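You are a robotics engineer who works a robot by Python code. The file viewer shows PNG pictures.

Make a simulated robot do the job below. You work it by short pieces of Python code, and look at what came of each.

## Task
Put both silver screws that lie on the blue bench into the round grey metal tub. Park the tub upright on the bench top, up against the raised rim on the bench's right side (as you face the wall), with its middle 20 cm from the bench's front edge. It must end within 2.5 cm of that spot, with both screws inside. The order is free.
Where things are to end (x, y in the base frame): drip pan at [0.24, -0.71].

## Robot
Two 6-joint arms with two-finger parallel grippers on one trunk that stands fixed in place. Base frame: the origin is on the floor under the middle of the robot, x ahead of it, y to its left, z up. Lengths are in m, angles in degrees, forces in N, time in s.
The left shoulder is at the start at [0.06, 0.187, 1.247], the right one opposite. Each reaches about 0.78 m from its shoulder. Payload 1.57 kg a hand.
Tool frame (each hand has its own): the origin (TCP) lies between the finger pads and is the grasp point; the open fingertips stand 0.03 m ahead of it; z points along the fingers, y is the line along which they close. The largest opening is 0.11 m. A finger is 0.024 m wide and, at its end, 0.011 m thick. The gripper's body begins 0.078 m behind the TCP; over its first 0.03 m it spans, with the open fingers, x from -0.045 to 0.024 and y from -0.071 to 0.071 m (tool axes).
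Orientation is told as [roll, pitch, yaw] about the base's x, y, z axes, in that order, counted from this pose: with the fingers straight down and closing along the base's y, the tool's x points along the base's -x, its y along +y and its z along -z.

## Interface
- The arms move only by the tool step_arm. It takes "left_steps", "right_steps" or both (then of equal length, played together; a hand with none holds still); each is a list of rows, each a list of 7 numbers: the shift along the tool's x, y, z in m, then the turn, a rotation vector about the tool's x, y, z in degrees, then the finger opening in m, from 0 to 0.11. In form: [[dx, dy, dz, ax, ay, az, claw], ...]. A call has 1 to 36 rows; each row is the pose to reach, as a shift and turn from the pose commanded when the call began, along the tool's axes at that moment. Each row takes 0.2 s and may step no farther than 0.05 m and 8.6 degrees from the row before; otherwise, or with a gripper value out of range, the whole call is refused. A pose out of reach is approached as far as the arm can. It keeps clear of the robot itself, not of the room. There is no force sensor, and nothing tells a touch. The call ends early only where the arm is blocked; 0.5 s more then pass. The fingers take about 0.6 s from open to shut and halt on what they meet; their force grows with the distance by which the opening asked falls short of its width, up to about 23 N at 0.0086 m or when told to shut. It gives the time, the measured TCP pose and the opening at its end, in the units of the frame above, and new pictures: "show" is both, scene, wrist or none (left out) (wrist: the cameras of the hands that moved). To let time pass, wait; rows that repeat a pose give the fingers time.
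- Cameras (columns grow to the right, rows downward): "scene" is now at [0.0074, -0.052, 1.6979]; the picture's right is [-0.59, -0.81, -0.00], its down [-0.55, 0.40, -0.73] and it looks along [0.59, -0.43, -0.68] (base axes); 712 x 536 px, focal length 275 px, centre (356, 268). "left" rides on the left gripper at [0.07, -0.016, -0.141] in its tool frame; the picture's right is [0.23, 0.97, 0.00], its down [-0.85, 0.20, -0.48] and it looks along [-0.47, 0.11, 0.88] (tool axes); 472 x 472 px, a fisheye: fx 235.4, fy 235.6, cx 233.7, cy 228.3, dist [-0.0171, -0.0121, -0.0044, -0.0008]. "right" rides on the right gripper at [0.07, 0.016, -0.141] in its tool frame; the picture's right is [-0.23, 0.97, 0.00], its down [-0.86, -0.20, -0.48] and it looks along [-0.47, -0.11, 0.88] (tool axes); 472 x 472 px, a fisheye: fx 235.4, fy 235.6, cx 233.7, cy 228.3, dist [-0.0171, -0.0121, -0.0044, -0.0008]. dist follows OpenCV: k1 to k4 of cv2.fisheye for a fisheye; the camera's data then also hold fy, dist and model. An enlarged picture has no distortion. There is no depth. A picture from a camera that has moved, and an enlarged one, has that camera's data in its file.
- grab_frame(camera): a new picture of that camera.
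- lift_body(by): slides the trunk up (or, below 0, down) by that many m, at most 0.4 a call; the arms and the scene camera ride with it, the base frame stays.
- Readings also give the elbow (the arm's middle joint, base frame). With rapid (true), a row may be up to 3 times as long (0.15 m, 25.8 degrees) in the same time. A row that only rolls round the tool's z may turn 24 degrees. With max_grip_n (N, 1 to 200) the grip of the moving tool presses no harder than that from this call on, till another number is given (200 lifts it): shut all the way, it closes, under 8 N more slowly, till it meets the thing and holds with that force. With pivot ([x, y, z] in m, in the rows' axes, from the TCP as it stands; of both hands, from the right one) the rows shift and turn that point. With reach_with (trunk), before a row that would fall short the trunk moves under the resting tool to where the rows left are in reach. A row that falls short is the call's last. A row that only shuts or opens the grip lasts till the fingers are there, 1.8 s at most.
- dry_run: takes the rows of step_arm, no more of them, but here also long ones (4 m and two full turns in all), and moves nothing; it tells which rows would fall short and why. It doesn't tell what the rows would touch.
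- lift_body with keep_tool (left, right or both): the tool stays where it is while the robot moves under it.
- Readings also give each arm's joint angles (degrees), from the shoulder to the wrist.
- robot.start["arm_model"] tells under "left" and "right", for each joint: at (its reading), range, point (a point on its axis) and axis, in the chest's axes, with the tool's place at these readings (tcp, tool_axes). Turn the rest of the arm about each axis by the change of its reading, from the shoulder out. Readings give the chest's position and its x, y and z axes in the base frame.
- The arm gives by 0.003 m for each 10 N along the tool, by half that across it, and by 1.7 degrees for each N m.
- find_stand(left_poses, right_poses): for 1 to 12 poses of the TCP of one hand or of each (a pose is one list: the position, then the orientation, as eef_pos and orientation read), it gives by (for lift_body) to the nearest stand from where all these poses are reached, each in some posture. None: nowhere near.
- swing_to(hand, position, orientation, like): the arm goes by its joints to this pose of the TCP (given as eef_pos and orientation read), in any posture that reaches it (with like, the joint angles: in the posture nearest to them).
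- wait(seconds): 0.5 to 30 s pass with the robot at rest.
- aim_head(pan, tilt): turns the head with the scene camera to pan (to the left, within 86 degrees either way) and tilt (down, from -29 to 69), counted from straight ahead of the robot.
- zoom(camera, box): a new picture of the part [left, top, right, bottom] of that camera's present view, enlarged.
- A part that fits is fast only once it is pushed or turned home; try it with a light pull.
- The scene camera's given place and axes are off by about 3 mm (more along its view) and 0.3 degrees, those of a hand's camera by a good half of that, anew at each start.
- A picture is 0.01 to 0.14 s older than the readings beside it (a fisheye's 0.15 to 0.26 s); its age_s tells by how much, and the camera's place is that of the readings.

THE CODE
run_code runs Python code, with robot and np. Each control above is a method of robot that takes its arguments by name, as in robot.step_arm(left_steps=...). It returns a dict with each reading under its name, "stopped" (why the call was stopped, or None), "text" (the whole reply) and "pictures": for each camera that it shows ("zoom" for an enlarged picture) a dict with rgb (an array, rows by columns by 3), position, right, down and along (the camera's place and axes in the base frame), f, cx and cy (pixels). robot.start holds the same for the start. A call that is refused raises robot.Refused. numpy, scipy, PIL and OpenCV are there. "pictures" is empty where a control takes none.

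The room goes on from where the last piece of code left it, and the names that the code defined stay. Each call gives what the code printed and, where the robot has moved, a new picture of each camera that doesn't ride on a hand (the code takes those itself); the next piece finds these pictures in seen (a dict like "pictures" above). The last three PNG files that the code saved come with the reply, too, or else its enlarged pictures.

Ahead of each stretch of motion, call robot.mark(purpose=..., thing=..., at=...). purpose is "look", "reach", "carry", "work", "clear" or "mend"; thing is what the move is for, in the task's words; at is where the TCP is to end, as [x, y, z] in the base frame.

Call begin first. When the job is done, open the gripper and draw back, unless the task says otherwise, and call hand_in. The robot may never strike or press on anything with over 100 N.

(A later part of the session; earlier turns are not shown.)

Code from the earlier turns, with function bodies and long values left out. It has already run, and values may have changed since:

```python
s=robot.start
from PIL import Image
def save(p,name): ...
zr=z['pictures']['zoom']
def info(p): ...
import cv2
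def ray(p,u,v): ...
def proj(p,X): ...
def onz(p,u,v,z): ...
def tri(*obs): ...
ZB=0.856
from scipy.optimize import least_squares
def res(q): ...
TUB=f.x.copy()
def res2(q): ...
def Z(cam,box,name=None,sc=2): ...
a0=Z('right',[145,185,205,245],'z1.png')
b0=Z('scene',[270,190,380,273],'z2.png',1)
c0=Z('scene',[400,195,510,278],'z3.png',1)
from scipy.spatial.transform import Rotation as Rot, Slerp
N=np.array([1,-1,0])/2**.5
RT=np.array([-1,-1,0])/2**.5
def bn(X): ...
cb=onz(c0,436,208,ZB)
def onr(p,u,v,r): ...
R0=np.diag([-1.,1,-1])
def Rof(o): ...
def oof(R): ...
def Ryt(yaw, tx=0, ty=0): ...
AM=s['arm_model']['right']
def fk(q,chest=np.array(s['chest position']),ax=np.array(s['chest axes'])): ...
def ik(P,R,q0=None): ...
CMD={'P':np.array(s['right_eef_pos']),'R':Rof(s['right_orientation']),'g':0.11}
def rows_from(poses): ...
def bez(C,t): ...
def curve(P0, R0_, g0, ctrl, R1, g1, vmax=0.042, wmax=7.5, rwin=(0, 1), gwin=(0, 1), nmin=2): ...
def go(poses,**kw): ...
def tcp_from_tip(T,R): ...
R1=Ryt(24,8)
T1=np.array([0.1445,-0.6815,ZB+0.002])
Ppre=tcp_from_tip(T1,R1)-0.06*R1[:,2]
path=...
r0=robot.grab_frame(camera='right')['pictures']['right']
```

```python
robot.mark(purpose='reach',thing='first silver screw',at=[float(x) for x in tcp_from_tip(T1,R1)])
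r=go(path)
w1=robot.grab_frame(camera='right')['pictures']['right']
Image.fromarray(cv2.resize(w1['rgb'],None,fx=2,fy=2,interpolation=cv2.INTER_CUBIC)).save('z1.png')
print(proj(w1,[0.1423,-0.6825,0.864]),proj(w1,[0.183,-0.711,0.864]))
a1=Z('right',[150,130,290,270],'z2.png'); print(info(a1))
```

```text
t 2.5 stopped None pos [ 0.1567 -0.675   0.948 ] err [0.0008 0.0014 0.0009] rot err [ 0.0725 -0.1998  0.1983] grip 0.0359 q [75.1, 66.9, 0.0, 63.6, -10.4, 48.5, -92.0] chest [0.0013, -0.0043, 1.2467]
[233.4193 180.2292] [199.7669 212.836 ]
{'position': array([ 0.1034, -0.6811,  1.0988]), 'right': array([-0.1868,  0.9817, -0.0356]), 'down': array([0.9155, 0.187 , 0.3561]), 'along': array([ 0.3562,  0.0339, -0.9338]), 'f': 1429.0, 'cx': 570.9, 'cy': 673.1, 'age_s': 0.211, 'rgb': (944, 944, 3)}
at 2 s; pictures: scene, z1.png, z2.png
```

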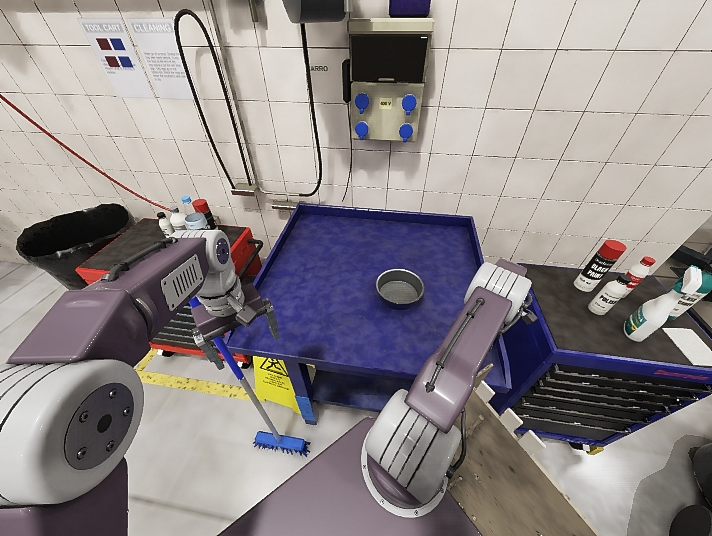

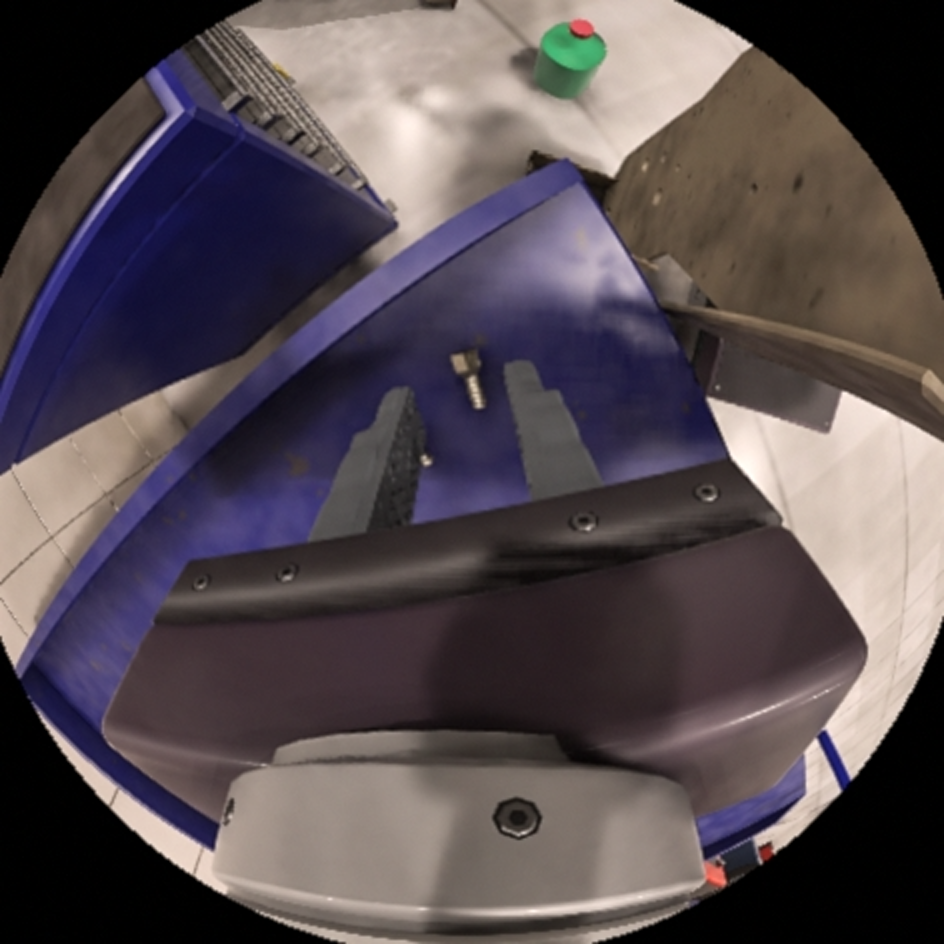

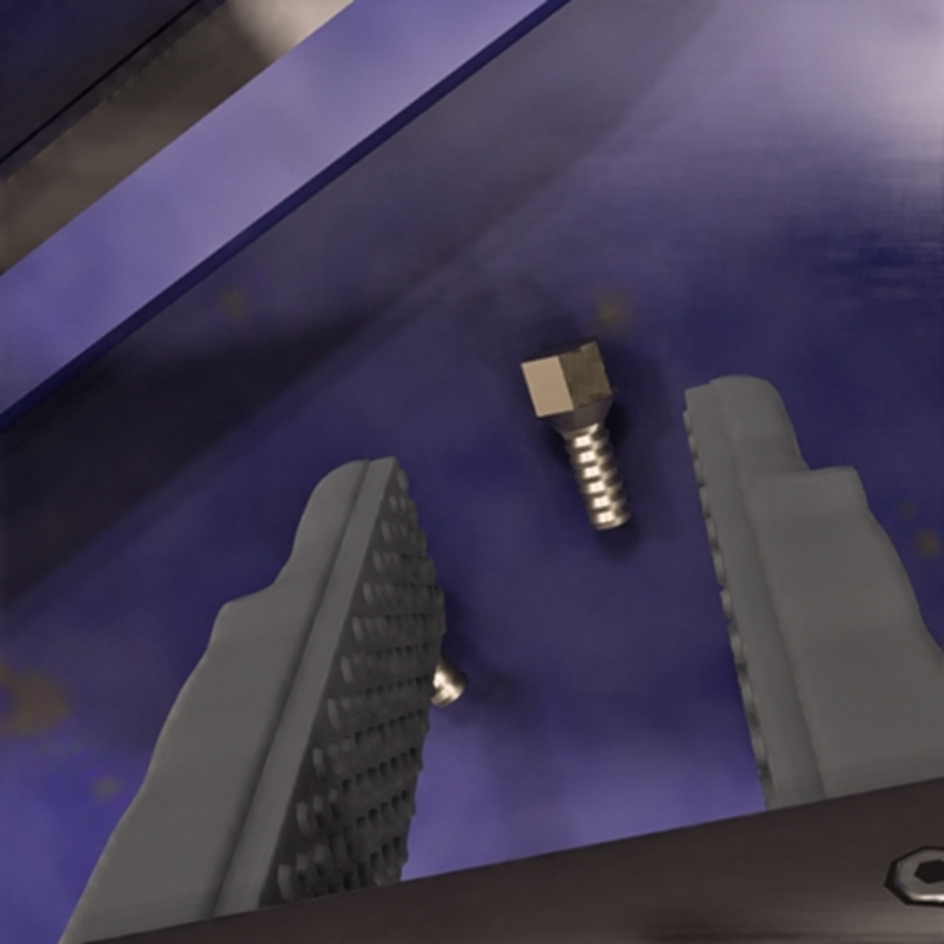

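```python
print('spot',tri((a0,481,238),(a1,611,311)))
print('spot2',tri((a0,920,362),(a1,930,542)))
print('spot3',tri((a0,80,400),(a1,233,303)))
print('ridge a',tri((a0,421,335),(a1,556,356)))
print('ridge b',tri((a0,468,381),(a1,573,409)))
print('side a',tri((a0,398,353),(a1,522,363)),tri((a0,458,297),(a1,597,343)))
print('side b',tri((a0,447,398),(a1,537,417)),tri((a0,505,343),(a1,612,394)))
print('tip',tri((a0,598,469),(a1,611,524)))
print('tip2',tri((a0,541,720),(a1,455,695)))
Pm=np.array(r['right_eef_pos']); Rm=Rof(r['right_orientation'])
for uv in [(393,457),(686,390)]:
    o,d=ray(a1,*uv); o=Rm.T@(o-Pm); d=Rm.T@d; print('fingertip',o+d*(0.03-o[2])/d[2])
print('wood corner',tri((zr,357,232),(w1,466,187)), tri((zr,370,112),(w1,340,152)))
```

```text
spot (array([ 0.1319, -0.6776,  0.8555]), [0.0003, 0.0003])
spot2 (array([ 0.1553, -0.6206,  0.875 ]), [0.0002, 0.0002])
spot3 (array([ 0.1426, -0.7405,  0.854 ]), [0.0001, 0.0001])
ridge a (array([ 0.1387, -0.6851,  0.8696]), [0.0002, 0.0002])
ridge b (array([ 0.1461, -0.6809,  0.8706]), [0.0001, 0.0001])
side a (array([ 0.1414, -0.6902,  0.8664]), [0.0003, 0.0003]) (array([ 0.1356, -0.6791,  0.8674]), [0.0, 0.0])
side b (array([ 0.1495, -0.6864,  0.8657]), [0.0001, 0.0001]) (array([ 0.143 , -0.6752,  0.8679]), [0.0001, 0.0001])
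tip (array([ 0.1653, -0.6709,  0.8631]), [0.0, 0.0])
tip2 (array([ 0.2013, -0.6921,  0.8629]), [0.0003, 0.0003])
fingertip [ 0.0158 -0.021   0.03  ]
fingertip [0.016  0.0169 0.03  ]
wood corner (array([ 0.0872, -0.5597,  1.0178]), [0.0012, 0.0012]) (array([ 0.0818, -0.5564,  0.8065]), [0.0021, 0.0021])
at 2 s; pictures: none, as the robot has not moved
```

```python
OFF=np.array([0.003,-0.0018,0])   # where the middle of the fingers appears in the hand camera's tool frame
Rg=Ryt(28,2)
Tg=np.array([0.1455,-0.6813,0.8578])
Pg=tcp_from_tip(Tg,Rg)-Rg@OFF-np.array([0.0005,0.001,0.0005])
path=curve(CMD['P'],CMD['R'],CMD['g'],[Pg+[0,0,0.03],Pg],Rg,0.036,vmax=0.022,rwin=(0,.7))
path+= [(Pg,Rg,0.0)]
print(len(path),Pg)
robot.mark(purpose='reach',thing='first silver screw',at=[float(x) for x in Pg])
r=go(path)
a2=Z('right',[150,130,290,270],'z2.png')
```

```text
5 [ 0.1477 -0.6788  0.8872]
t 4.0 stopped stopped in row 4 (right hand): the arm was blocked; the commanded pose is now the measured one pos [ 0.1466 -0.679   0.8907] err [-0.0011 -0.0002  0.0035] rot err [-0.0107  0.1     0.2998] grip 0.036 q [79.1, 76.7, 0.0, 55.8, -2.8, 46.7, -105.0] chest [0.0009, -0.0041, 1.2467]
at 4 s; pictures: scene, z2.png
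```

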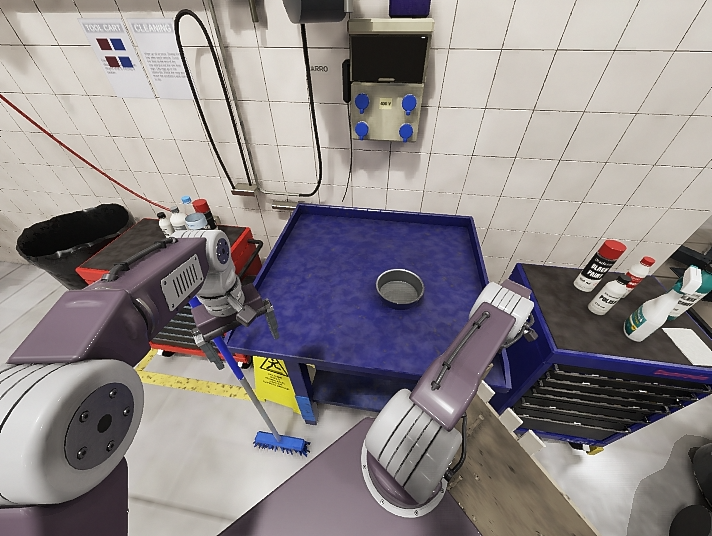

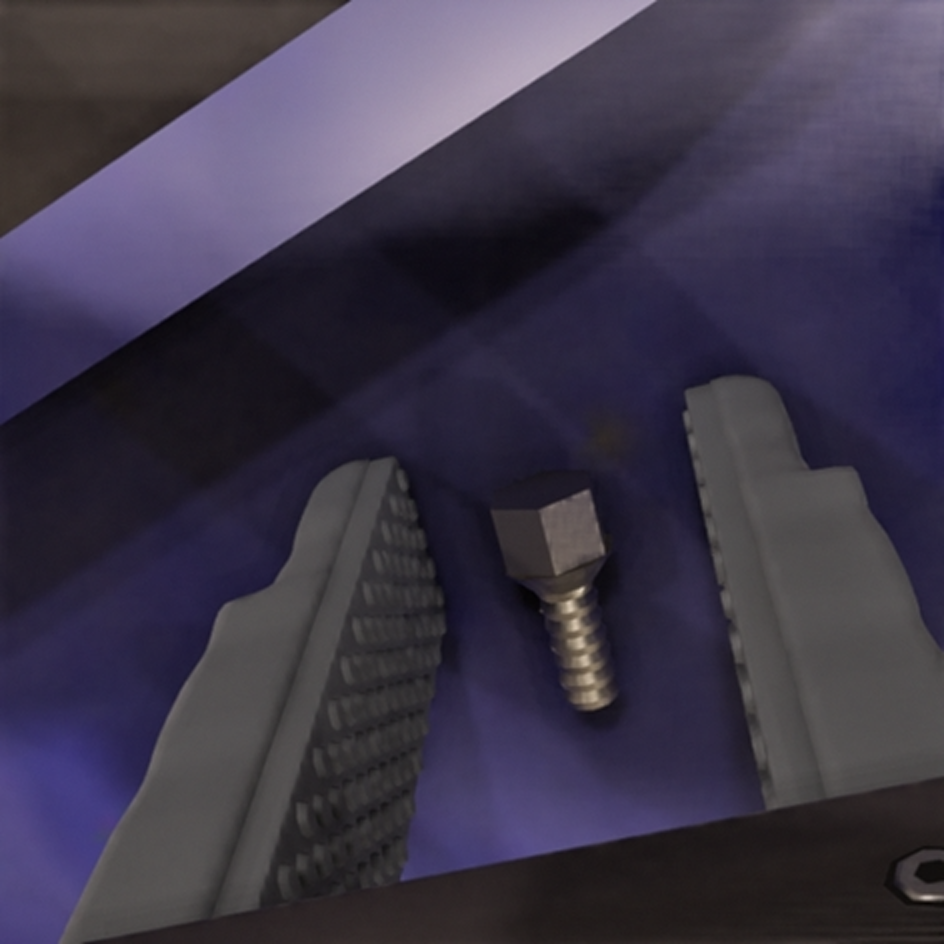

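```python
print(r['text'])
def sync(r):
    CMD['P']=np.array(r['right_eef_pos']); CMD['R']=Rof(r['right_orientation'])
sync(r); CMD['g']=0.036
print('spot',tri((a0,481,238),(a2,607,436)),tri((a1,611,311),(a2,607,436)))
print('ridge a',tri((a0,421,335),(a2,540,509)),tri((a1,556,356),(a2,540,509)))
print('ridge b',tri((a0,468,381),(a2,554,574)),tri((a1,573,409),(a2,554,574)))
w2=robot.grab_frame(camera='right')['pictures']['right']
Image.fromarray(cv2.resize(w2['rgb'],None,fx=2,fy=2,interpolation=cv2.INTER_CUBIC)).save('z1.png')
l1=Z('left',[20,30,110,120],'z2.png'); print(info(l1))
s1=Z('scene',[420,270,580,430],'z3.png',1)
```

```text
time_s: 4.0
left_eef_pos: [0.4035, -0.0516, 1.1976]
left_orientation: [0.2, 0.0, 0.0]
left_grip_width: 0.11
left_joint angles: [-34.6, 28.7, 0.0, 78.2, 0.0, 73.1, 34.7]
left_elbow: [0.1977, 0.0929, 1.4822]
right_eef_pos: [0.1466, -0.679, 0.8907]
right_orientation: [0.0, 2.1, 27.7]
right_grip_width: 0.036
right_joint angles: [79.1, 76.7, 0.0, 55.8, -2.8, 46.7, -105.0]
right_elbow: [0.1127, -0.4678, 1.2808]
right joints allow a turn about the tool's z of: [270.0, -60.0]
trunk travel left (down, up): [-0.775, 0.215]
chest position: [0.0009, -0.0041, 1.2467]
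chest axes: [[1.0, -0.0001, -0.0003], [0.0001, 1.0, 0.0021], [0.0003, -0.0021, 1.0]]
head pan, tilt: [-36.3, 42.6]
stopped in row 4 (right hand): the arm was blocked; the commanded pose is now the measured one
spot (array([ 0.1334, -0.6781,  0.8541]), [0.0008, 0.0008]) (array([ 0.1308, -0.6784,  0.8646]), [0.0006, 0.0006])
ridge a (array([ 0.1396, -0.685 ,  0.8699]), [0.0008, 0.0008]) (array([ 0.1372, -0.6853,  0.8789]), [0.0003, 0.0003])
ridge b (array([ 0.1473, -0.6812,  0.8703]), [0.0009, 0.0009]) (array([ 0.1448, -0.6814,  0.8784]), [0.0005, 0.0005])
{'position': array([ 0.3334, -0.0672,  1.3394]), 'right': array([-0.2265,  0.974 ,  0.002 ]), 'down': array([0.855 , 0.1978, 0.4795]), 'along': array([ 0.4667,  0.1103, -0.8776]), 'f': 596.6, 'cx': 1279.5, 'cy': 1279.5, 'age_s': 0.233, 'rgb': (944, 944, 3)}
at 4 s; pictures: z1.png, z2.png, z3.png
```

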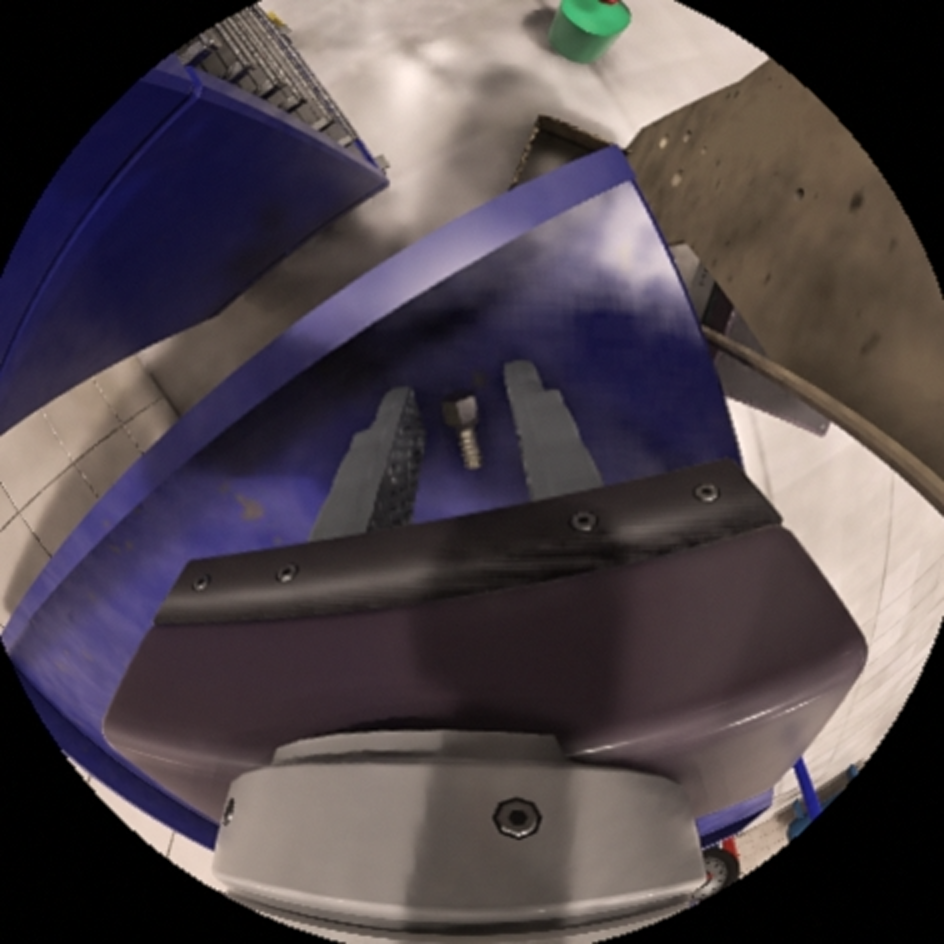

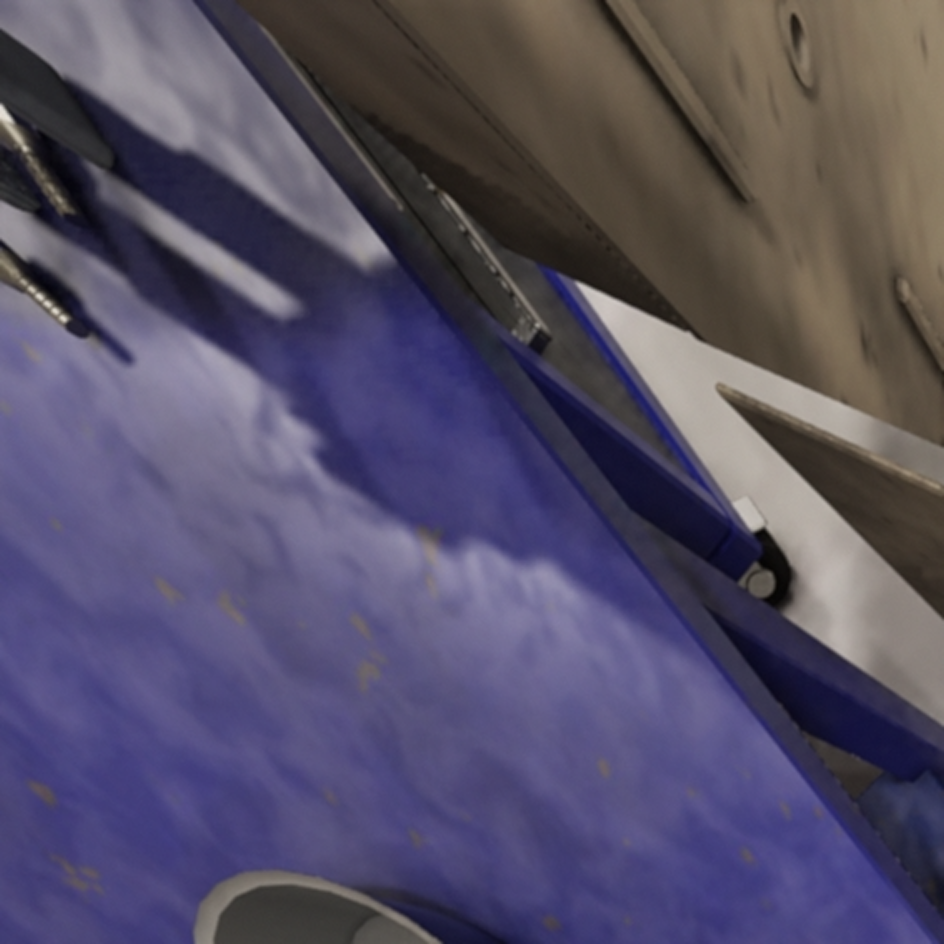

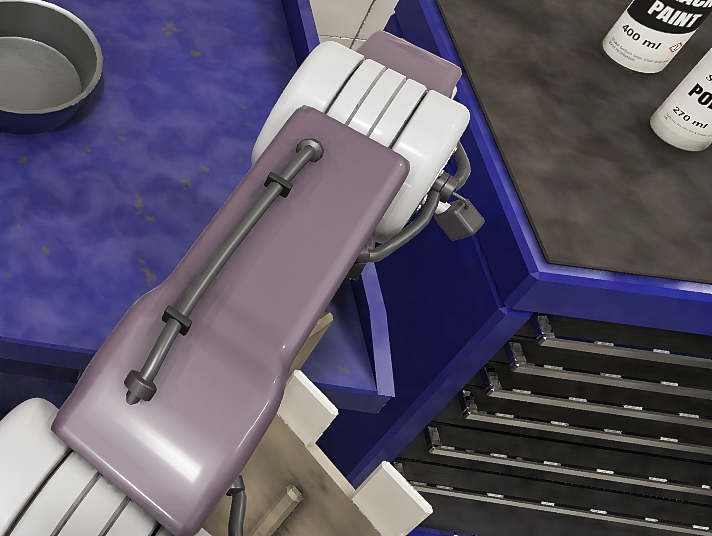

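```python
Pm,Rm=CMD['P'],CMD['R']
for x in (-0.012,-0.008):
  for y in (0.019,0.029,-0.019,-0.029):
    for z in (0.03,0.034):
        X=Pm+Rm@np.array([x,y,z]); print(x,y,z,X,proj(l1,X))
print('screw tips',proj(l1,[0.1653,-0.6709,0.8631]),proj(l1,[0.2013,-0.6921,0.8629]))
print(tri((l1,66,210),(a2,594,705)),tri((l1,66,210),(a1,611,524)))
im=cv2.resize(l1['rgb'][20:380,0:300],None,fx=3,fy=3,interpolation=cv2.INTER_CUBIC)
im=(255*(im/255.)**0.6).astype(np.uint8); Image.fromarray(im).save('z1.png')
```

```text
-0.012 0.019 0.03 [ 0.1474 -0.6571  0.8603] [ 94.754 156.869]
-0.012 0.019 0.034 [ 0.1473 -0.6572  0.8563] [109.6362 166.5881]
-0.012 0.029 0.03 [ 0.1428 -0.6483  0.8603] [111.0578 146.9017]
-0.012 0.029 0.034 [ 0.1426 -0.6483  0.8563] [125.7984 156.7902]
-0.012 -0.019 0.03 [ 0.1651 -0.6908  0.8603] [ 34.0984 193.9508]
-0.012 -0.019 0.034 [ 0.1649 -0.6908  0.8563] [ 49.4911 203.0494]
-0.012 -0.029 0.03 [ 0.1697 -0.6996  0.8603] [ 18.4696 203.5055]
-0.012 -0.029 0.034 [ 0.1696 -0.6997  0.8563] [ 33.9897 212.4467]
-0.008 0.019 0.03 [ 0.1439 -0.659   0.8604] [ 83.6768 141.0734]
-0.008 0.019 0.034 [ 0.1437 -0.659   0.8564] [ 98.8095 151.0652]
-0.008 0.029 0.03 [ 0.1392 -0.6501  0.8604] [100.0528 130.9606]
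-0.008 0.029 0.034 [ 0.1391 -0.6502  0.8564] [115.0431 141.126 ]
-0.008 -0.019 0.03 [ 0.1615 -0.6926  0.8604] [ 22.7623 178.6908]
-0.008 -0.019 0.034 [ 0.1614 -0.6927  0.8564] [ 38.4083 188.0463]
-0.008 -0.029 0.03 [ 0.1662 -0.7015  0.8604] [  7.0692 188.382 ]
-0.008 -0.029 0.034 [ 0.1661 -0.7015  0.8564] [ 22.8432 197.5762]
screw tips [ 75.4575 205.1953] [ 76.9916 314.8287]
(array([ 0.1681, -0.6714,  0.8659]), [0.001, 0.001]) (array([ 0.1668, -0.6719,  0.8651]), [0.0021, 0.0021])
at 4 s; pictures: z1.png
```

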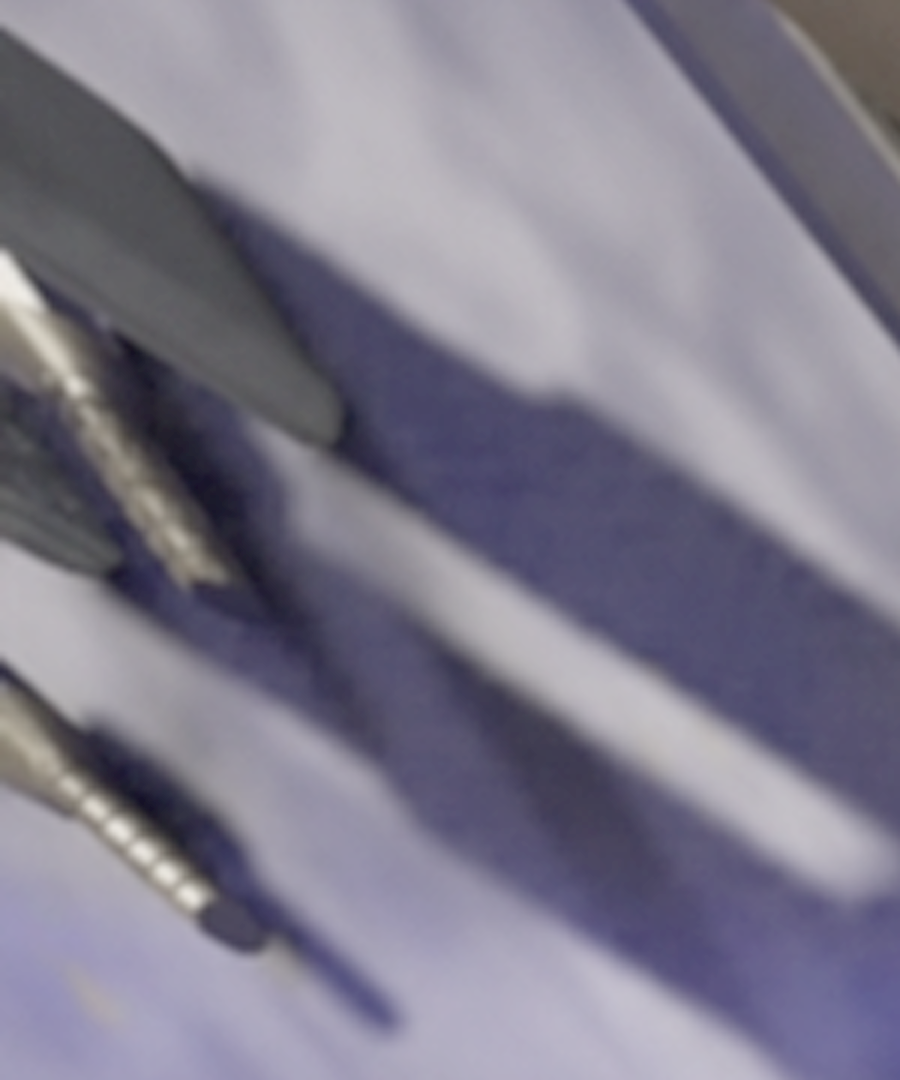

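```python
Pg=CMD['P']+[0,0,0.001]; Rg=CMD['R']
robot.mark(purpose='reach',thing='first silver screw',at=[float(x) for x in Pg])
r=go([(Pg,Rg,0.018),(Pg,Rg,0.0)])
a3=Z('right',[150,130,290,270],'z2.png')
```

```text
t 5.4 stopped None pos [ 0.1448 -0.6777  0.8924] err [-0.0018  0.0013  0.0007] rot err [ 0.1075  0.0998 -0.1999] grip 0.0103 q [79.1, 76.2, 0.0, 56.6, -2.8, 46.5, -104.9] chest [0.0011, -0.0043, 1.2467]
at 5 s; pictures: scene, z2.png
```

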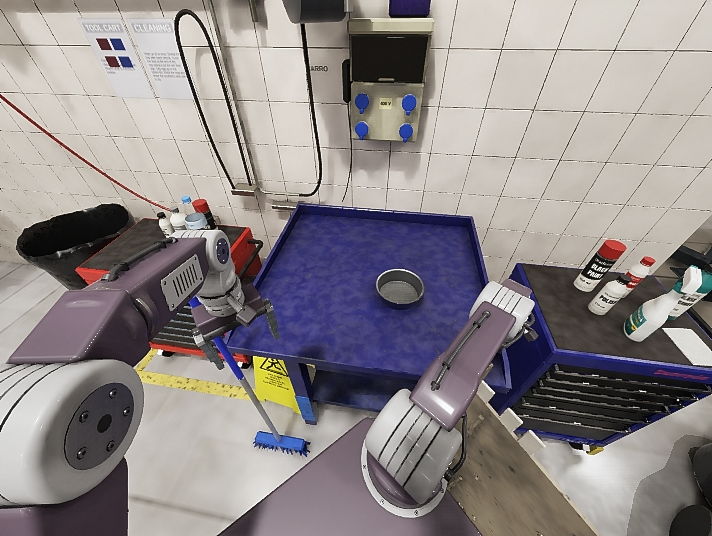

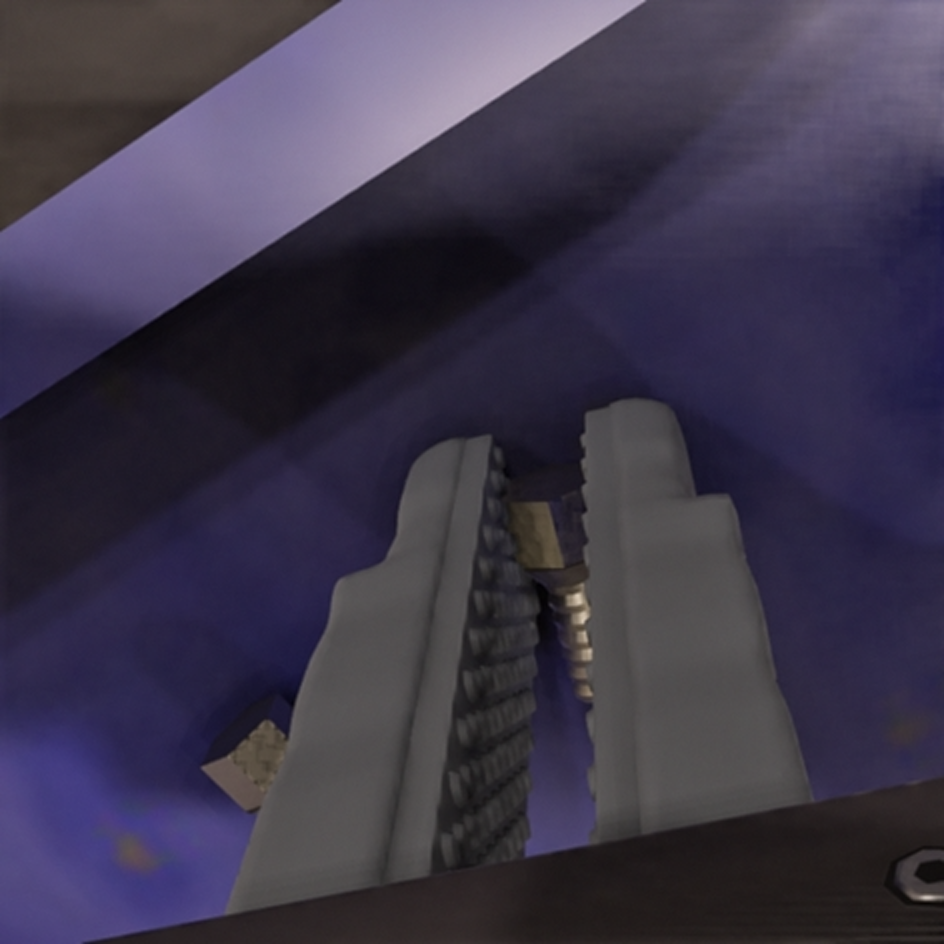

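```python
zt2=Z('scene',[366,258,436,318],None,1)
lt=Z('left',[0,135,70,205],None,2); print(info(lt))
def circ(c,rad,z,n=90): 
    a=np.linspace(0,2*np.pi,n,endpoint=False); return np.c_[c[0]+rad*np.cos(a),c[1]+rad*np.sin(a),np.full(n,z)]
def overlay(p,pts,name,col=(255,0,0)):
    im=p['rgb'].copy()
    for X in pts:
        u=proj(p,X)
        if np.all(np.abs(u)<5000): cv2.circle(im,(int(round(u[0])),int(round(u[1]))),1,col,-1)
    Image.fromarray(im).save(name)
overlay(zt2,circ(TUB,TUB[3],TUB[2]),'z1.png'); overlay(lt,circ(TUB,TUB[3],TUB[2]),'z2.png')
```

```text
{'position': array([ 0.3336, -0.0672,  1.3394]), 'right': array([-0.2265,  0.974 ,  0.0022]), 'down': array([0.8551, 0.1978, 0.4794]), 'along': array([ 0.4665,  0.1104, -0.8776]), 'f': 466.6, 'cx': 1000.5, 'cy': 1000.5, 'age_s': 0.261, 'rgb': (944, 944, 3)}
at 5 s; pictures: z1.png, z2.png
```

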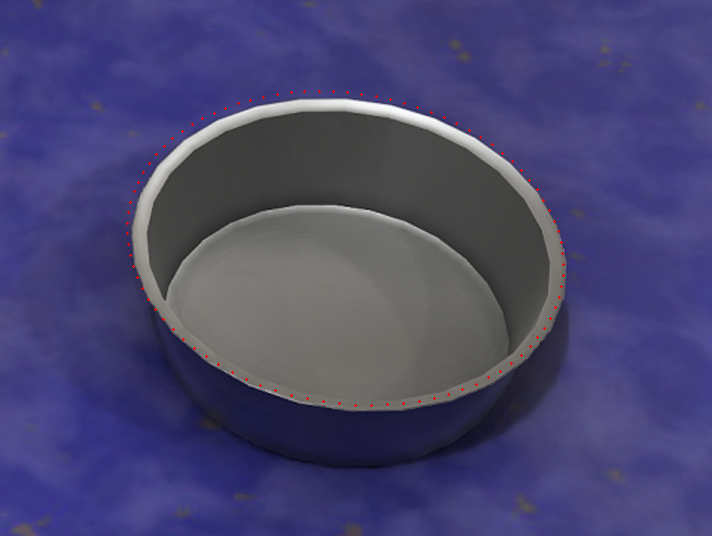

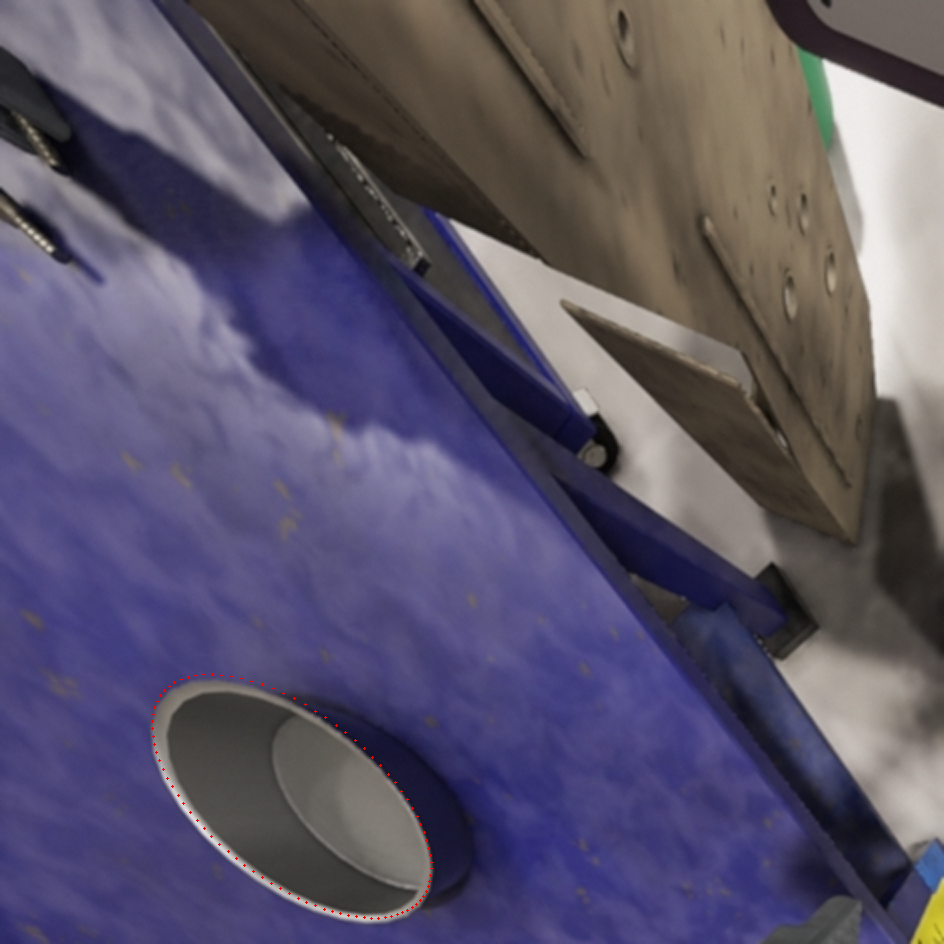

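```python
ot=[(133,235),(145,187),(185,140),(245,110),(310,99),(350,99),(430,115),(490,147),(540,197),(566,262),(558,312),(520,362),(460,396),(390,411),(340,409),(270,393),(200,353),(152,302)]
ol=[(152,735),(162,700),(195,681),(250,686),(310,712),(375,765),(415,820),(432,870),(420,905),(385,921),(320,913),(255,880),(200,830),(162,775)]
def fitc(p,pts,z):
    X=np.array([onz(p,u,v,z)[:2] for u,v in pts])
    f=least_squares(lambda q:np.linalg.norm(X-q[:2],axis=1)-q[2],[*X.mean(0),0.09]); return f.x,round(float(np.std(f.fun)),4)
for z in (0.905,0.91,0.915,0.92): print(z,fitc(zt2,ot,z),fitc(lt,ol,z))
ib=[(167,300),(190,252),(240,217),(290,206),(340,206),(420,228),(480,275),(505,320),(509,352)]
for z in (0.856,0.86,0.864): print('floor',z,fitc(zt2,ib,z))
ii=[(147,240),(160,192),(197,150),(250,123),(310,111),(350,111),(425,128),(485,159),(530,205),(550,262),(543,308),(508,354),(455,385),(390,399),(340,397),(275,382),(207,343),(165,297)]
print('inner',fitc(zt2,ii,0.915))
```

```text
0.905 (array([ 0.5147, -0.6412,  0.0955]), 0.0005) (array([ 0.5232, -0.6469,  0.0978]), 0.0007)
0.91 (array([ 0.5115, -0.6375,  0.0949]), 0.0004) (array([ 0.521 , -0.6402,  0.0967]), 0.0007)
0.915 (array([ 0.5083, -0.6338,  0.0943]), 0.0004) (array([ 0.5188, -0.6336,  0.0956]), 0.0007)
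0.92 (array([ 0.5051, -0.6301,  0.0937]), 0.0004) (array([ 0.5166, -0.6269,  0.0944]), 0.0007)
floor 0.856 (array([ 0.5114, -0.6374,  0.0782]), 0.0004)
floor 0.86 (array([ 0.509 , -0.6346,  0.0778]), 0.0004)
floor 0.864 (array([ 0.5067, -0.6319,  0.0774]), 0.0004)
inner (array([ 0.5073, -0.6331,  0.0872]), 0.0004)
at 5 s; pictures: none, as the robot has not moved
```

```python
TC=np.array([0.513,-0.635]); TZ=0.914
def lean(yaw,dirxy,ang):
    d=np.array([dirxy[0],dirxy[1],0.]); d/=np.linalg.norm(d)
    ax=np.cross([0,0,-1.],d); return Rot.from_rotvec(ax*np.radians(ang)).as_matrix()@Rof([0,0,yaw])
def hand_pts(g):
    pts=[]
    for z in np.linspace(0.033,-0.078,24):
        th=0.011 if z>0.012 else 0.02
        for x in (-0.012,0,0.012):
            for y in (g/2,g/2+th,-g/2,-g/2-th): pts.append([x,y,z])
    for x in np.linspace(-0.045,0.024,6):
        for y in np.linspace(-0.071,0.071,12): pts.append([x,y,-0.078])
    return np.array(pts)
def dense(poses,k=5):
    prev=(CMD['P'],CMD['R'],CMD['g']); out=[]
    for p in poses:
        sl=Slerp([0,1],Rot.from_matrix([prev[1],p[1]]))
        for t in np.arange(1,k+1)/k: out.append((prev[0]+(p[0]-prev[0])*t,sl(t).as_matrix(),prev[2]+(p[2]-prev[2])*t))
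        prev=p
    return out
def tubclear(poses,c=None,extra=None,gmin=0.012):
    c=TC if c is None else c; res=[]
    for P,R,g in dense(poses):
        h=hand_pts(max(g,gmin))
        if extra is not None: h=np.r_[h,extra]
        X=P+h@R.T; rr=np.linalg.norm(X[:,:2]-c,axis=1); zc=np.clip(X[:,2],0.856,TZ)
        rw=0.08+(zc-0.856)/(TZ-0.856)*0.011
        res.append((np.hypot(rr-rw,X[:,2]-zc).min()-0.004,X[:,2].min()))
    return np.array(res)
def release_pose(yaw,shift=(0,0)):
    Rr=lean(yaw,N,28); T=np.array([*(TC-0.012*N[:2]+np.array(shift)),0.884]); return tcp_from_tip(T,Rr),Rr
Pr,Rr=release_pose(30,0.012*RT[:2])
path=curve(CMD['P'],CMD['R'],0.0,[CMD['P']+[0.0,0.0,0.13],Pr+[-0.06,0.04,0.16],Pr],Rr,0.0,vmax=0.046,rwin=(0.1,.85))
for P,R,g in path: print(P,oof(R),np.round(ik(P,R)[0]))
full=path+[(Pr,Rr,0.028)]
c=tubclear(full,extra=[[-0.025,0,0.032]]); print(c[:,0].min(),c[-1],len(full))
print(robot.dry_run(right_steps=rows_from(full))['text'])
```

```text
[ 0.1488 -0.6783  0.9111] [-0.   2.1 27.7] [  79.   74.    0.   57.   -3.   48. -105.]
[ 0.1585 -0.6751  0.936 ] [-0.1534  2.0438 27.7101] [  78.   70.    0.   60.   -3.   49. -104.]
[ 0.1786 -0.6688  0.9613] [-2.8038  1.0779 27.9088] [  76.   64.    0.   67.   -1.   46. -104.]
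[ 0.2081 -0.6599  0.983 ] [-5.8348 -0.0127 28.19  ] [  73.   59.    0.   73.    2.   42. -103.]
[ 0.2444 -0.6497  0.9991] [-9.1422 -1.1816 28.5615] [  69.   55.    0.   78.    4.   38. -101.]
[ 0.285  -0.6392  1.0087] [-12.622   -2.3826  29.0232] [ 65.  52.   0.  81.   6.  34. -98.]
[ 0.3276 -0.6294  1.0112] [-16.1696  -3.5712  29.5666] [ 60.  52.   0.  83.   7.  29. -95.]
[ 0.3696 -0.6215  1.006 ] [-19.6789  -4.7065  30.1734] [ 56.  54.   0.  82.   7.  25. -91.]
[ 0.4082 -0.6166  0.9931] [-23.041   -5.7523  30.8169] [ 52.  57.   0.  80.   7.  20. -88.]
[ 0.4403 -0.6152  0.9735] [-26.1446  -6.6779  31.4624] [ 49.  62.   0.  76.   6.  16. -85.]
[ 0.4636 -0.6171  0.9503] [-27.1847  -6.9792  31.6894] [ 47.  68.   0.  68.   4.  16. -81.]
[ 0.4782 -0.621   0.928 ] [-27.1847  -6.9792  31.6894] [ 46.  74.   0.  60.   2.  18. -78.]
[ 0.4861 -0.625   0.9105] [-27.1847  -6.9792  31.6894] [ 46.  79.   0.  53.   1.  20. -77.]
0.014505828470747256 [0.0145 0.8686] 14
every row is in reach
at 5 s; pictures: scene
```

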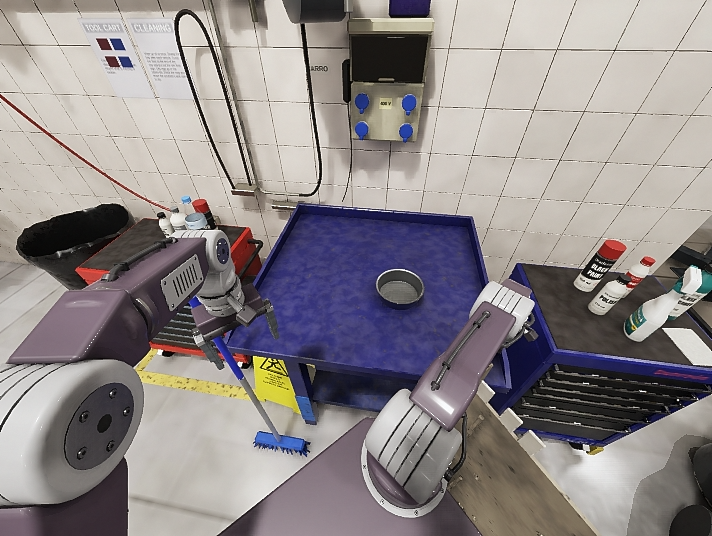

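```python
robot.mark(purpose='carry',thing='first silver screw',at=[float(x) for x in Pr])
r=go(path)
w3=robot.grab_frame(camera='right')['pictures']['right']
Image.fromarray(cv2.resize(w3['rgb'],None,fx=2,fy=2,interpolation=cv2.INTER_CUBIC)).save('z1.png')
u=proj(seen['scene'],[0.19,-0.70,0.86]); print(u)
s2=Z('scene',[int(u[0])-60,int(u[1])-45,int(u[0])+60,int(u[1])+45],'z2.png',1); print(info(s2))
```

```text
t 8.5 stopped None pos [ 0.4846 -0.6244  0.9118] err [-0.0015  0.0006  0.0013] rot err [ 0.002   0.0202 -0.1338] grip 0.0103 q [46.0, 77.7, 0.0, 55.2, 1.6, 18.9, -77.4] chest [0.0016, -0.0015, 1.2465]
[475.2474 341.468 ]
{'position': array([ 0.0092, -0.0522,  1.6979]), 'right': array([-0.5919, -0.806 , -0.0007]), 'down': array([-0.5468,  0.4022, -0.7344]), 'along': array([ 0.5922, -0.4343, -0.6788]), 'f': 1632.2, 'cx': -350.1, 'cy': -165.1, 'age_s': 0.086, 'rgb': (536, 712, 3)}
at 9 s; pictures: scene, z1.png, z2.png
```

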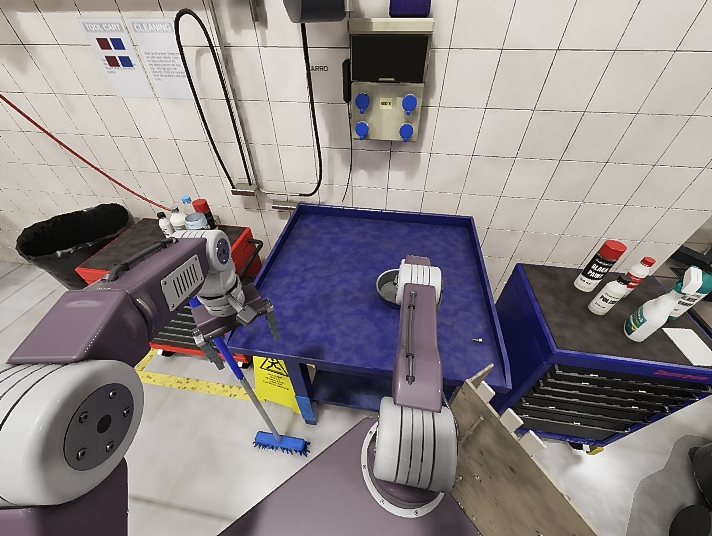

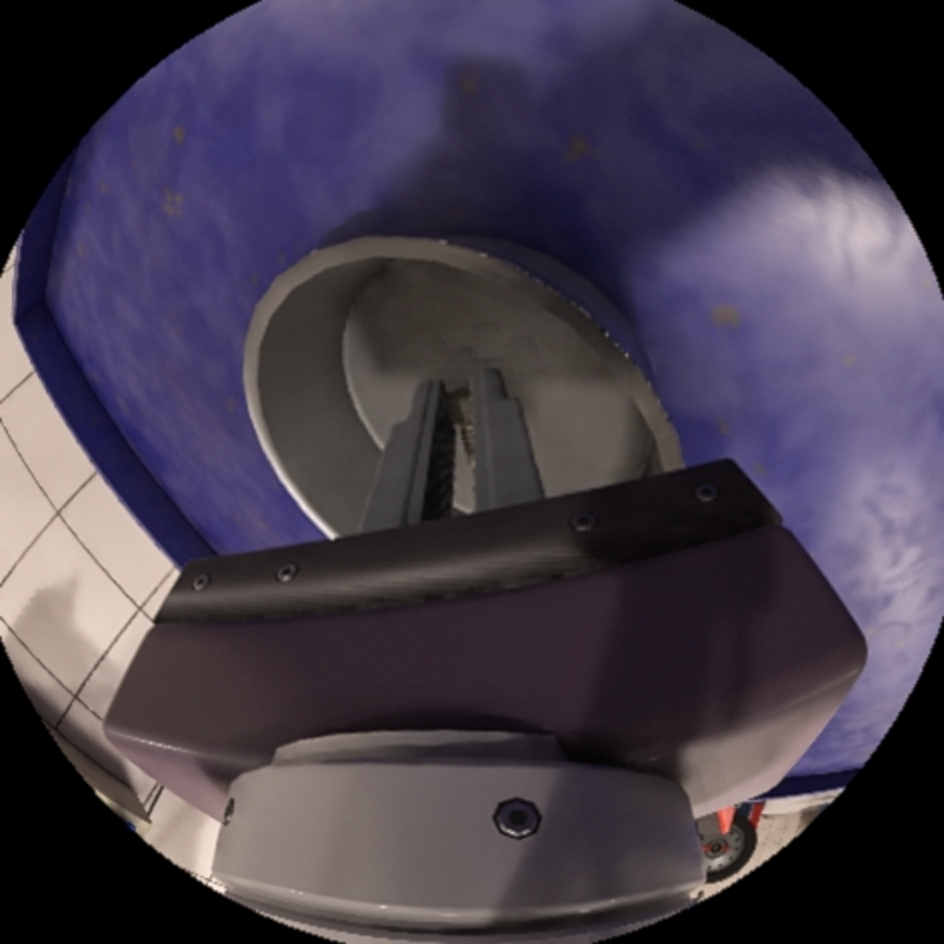

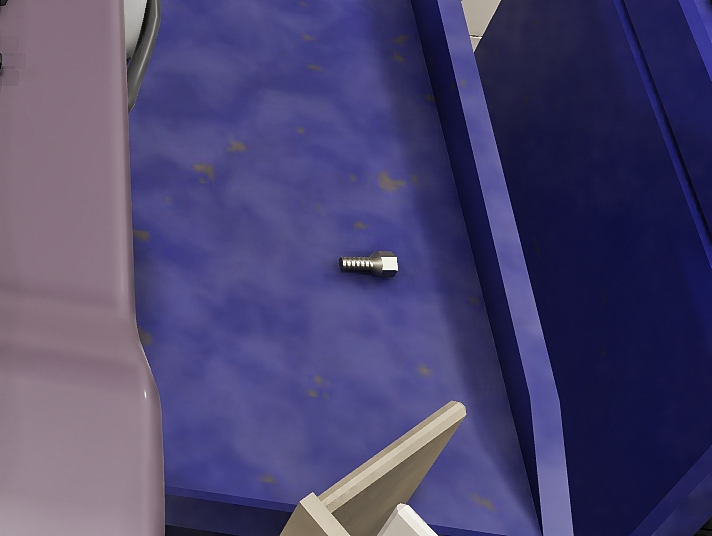

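```python
h=onz(s2,389,264,0.863); t=onz(s2,340,264,0.863); print('scene head',h,'tip',t,np.degrees(np.arctan2(*(t-h)[1::-1])))
print('a3 ridge end',onz(a3,228,755,0.870),'side',onz(a3,203,768,0.8665),onz(a3,250,812,0.8665),onz(a3,268,718,0.8675))
ow=[(243,370),(252,315),(285,272),(330,246),(380,236),(440,239),(500,258),(560,292),(615,342),(655,395),(682,460),(255,430),(290,490),(328,538)]
ow=[(u/2-.25,v/2-.25) for u,v in ow]
for z in (0.905,0.91,0.915,0.92): print(z,fitc(w3,ow,z))
print('rim bottom line',[bn(onz(s2,*uv,0.856)) for uv in [(412,0),(460,200),(505,380),(541,535)]])
print('rim top inner',[bn(onr(s2,*uv,0.431)) for uv in [(443,0),(485,200),(529,388),(543,535)]])
print('wood',tri((s2,460,403),(zr,357,232)))
```

```text
scene head [ 0.1819 -0.7161  0.863 ] tip [ 0.1989 -0.6929  0.863 ] 53.682085256718516
a3 ridge end [ 0.1842 -0.7158  0.87  ] side [ 0.1894 -0.7193  0.8665] [ 0.1947 -0.7119  0.8665] [ 0.1787 -0.7118  0.8675]
0.905 (array([ 0.5276, -0.6369,  0.1052]), 0.0008)
0.91 (array([ 0.5208, -0.6354,  0.1007]), 0.0008)
0.915 (array([ 0.5141, -0.6338,  0.0962]), 0.0008)
0.92 (array([ 0.5074, -0.6323,  0.0916]), 0.0007)
rim bottom line [array([0.8577, 0.4329, 0.856 ]), array([0.6931, 0.4315, 0.856 ]), array([0.5726, 0.4314, 0.856 ]), array([0.4843, 0.43  , 0.856 ])]
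rim top inner [array([0.8166, 0.431 , 0.9015]), array([0.671 , 0.431 , 0.8876]), array([0.5536, 0.431 , 0.8815]), array([0.4845, 0.431 , 0.856 ])]
wood (array([ 0.0886, -0.5594,  1.0155]), [0.0006, 0.0006])
at 9 s; pictures: none, as the robot has not moved
```

```python
TC=np.array([0.5125,-0.6335]); TZ=0.916
robot.mark(purpose='clear',thing='first silver screw',at=[float(x) for x in CMD['P']])
r=go([(CMD['P'],CMD['R'],0.032)])
a4=Z('right',[130,110,330,310],'z1.png')
R2=Ryt(54,8); T2=np.array([0.1883,-0.7102,0.8632])
P2=tcp_from_tip(T2,R2)-R2@OFF*[1,1,0]+np.array([0.001,-0.0007,0])
P2a=P2+[0.002,0.002,0.016]
path=curve(CMD['P'],CMD['R'],0.032,[CMD['P']+[-0.03,0.022,0.15],P2+[0.015,0.012,0.15],P2a],R2,0.034,vmax=0.046,rwin=(0.15,.88))
path+=[(P2+[0.0005,0.0005,0.005],R2,0.034),(P2,R2,0.034)]
for P,R,g in path: print(P,oof(R),np.round(ik(P,R)[0]))
c=tubclear(path); print(c[:,0].min(),c[-1],len(path))
print(robot.dry_run(right_steps=rows_from(path))['text'])
```

```text
t 9.1 stopped None pos [ 0.4855 -0.6256  0.9125] err [-0.0006 -0.0006  0.002 ] rot err [-0.098   0.0204 -0.1338] grip 0.0316 q [46.0, 77.9, 0.0, 54.7, 1.6, 19.3, -77.4] chest [0.0017, -0.0016, 1.2465]
[ 0.4809 -0.6228  0.9292] [-27.1847  -6.9792  31.6894] [ 46.  75.   0.  58.   2.  19. -78.]
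[ 0.469  -0.6216  0.9538] [-27.1847  -6.9792  31.6894] [ 47.  69.   0.  65.   3.  18. -80.]
[ 0.4473 -0.6234  0.9792] [-25.565   -5.682   32.9388] [ 49.  63.   0.  70.   5.  21. -85.]
[ 0.4159 -0.6293  0.9999] [-22.3452  -3.2646  35.4643] [ 52.  59.   0.  72.   5.  26. -91.]
[ 0.3779 -0.6387  1.0126] [-18.7533  -0.8173  38.3384] [ 56.  57.   0.  72.   4.  32. -97.]
[ 0.3369 -0.6506  1.0163] [-14.9009   1.5229  41.4771] [  60.   56.    0.   71.    2.   38. -103.]
[ 0.2964 -0.6634  1.0112] [-10.9194   3.6433  44.7716] [  64.   58.    0.   68.    0.   42. -109.]
[ 0.2595 -0.676   0.9979] [-6.9617  5.4624 48.088 ] [  67.   61.    0.   64.   -3.   46. -114.]
[ 0.2293 -0.687   0.9775] [-3.201   6.9353 51.271 ] [  69.   66.    0.   59.   -6.   49. -117.]
[ 0.2085 -0.6952  0.9526] [ 0.  8. 54.] [  71.   71.    0.   53.   -8.   52. -120.]
[ 0.1977 -0.7     0.928 ] [ 0.  8. 54.] [  72.   75.    0.   50.   -8.   50. -121.]
[ 0.194  -0.7021  0.9089] [ 0.  8. 54.] [  72.   79.    0.   47.   -8.   50. -121.]
[ 0.1925 -0.7036  0.8979] [ 0.  8. 54.] [  73.   81.    0.   44.   -8.   50. -122.]
[ 0.192  -0.7041  0.8929] [ 0.  8. 54.] [  73.   82.    0.   43.   -8.   50. -122.]
0.013591954762943809 [0.1526 0.8586] 14
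every row is in reach
at 9 s; pictures: scene, z1.png
```

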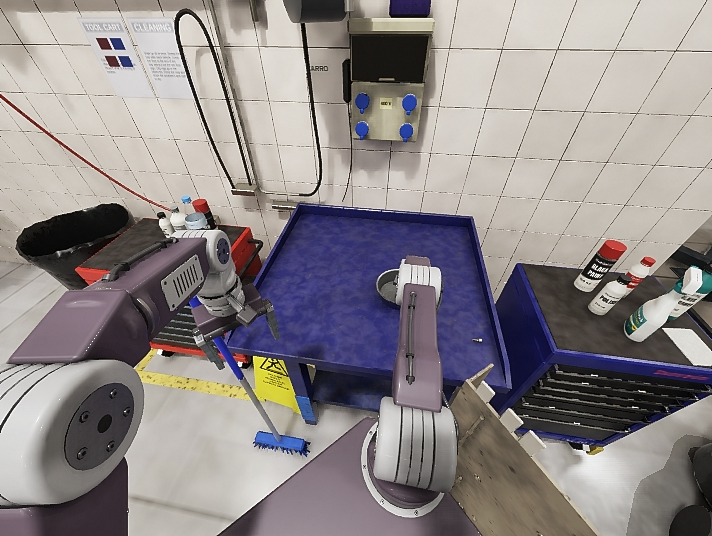

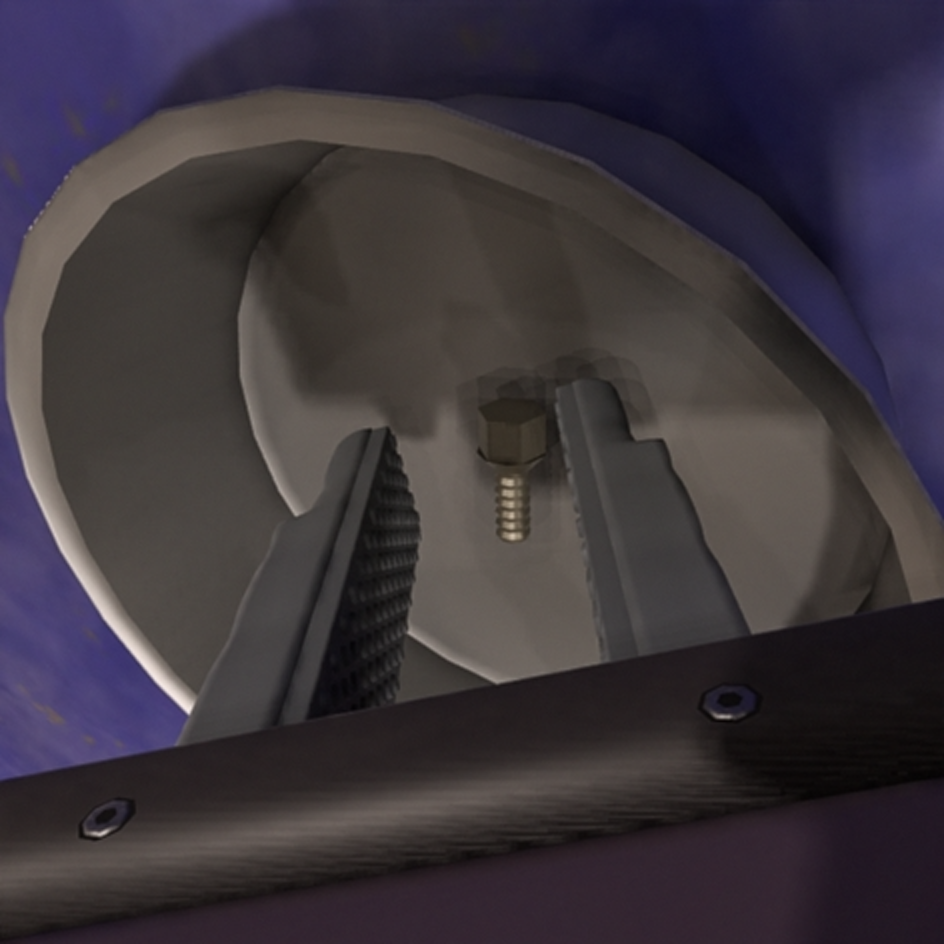

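```python
P2=P2+[0,0,0.0005]; path[-1]=(P2,R2,0.034)
robot.mark(purpose='reach',thing='second silver screw',at=[float(x) for x in P2])
r=go(path)
a5=Z('right',[150,130,290,270],'z1.png')
s3=Z('scene',[366,258,436,318],'z2.png',1)
```

```text
t 12.2 stopped None pos [ 0.1929 -0.7034  0.8934] err [ 0.0009  0.0007 -0.    ] rot err [-0.1723 -0.0997 -0.1983] grip 0.0339 q [72.7, 81.4, 0.0, 44.7, -8.4, 49.5, -121.7] chest [0.0007, -0.0026, 1.2464]
at 12 s; pictures: scene, z1.png, z2.png
```

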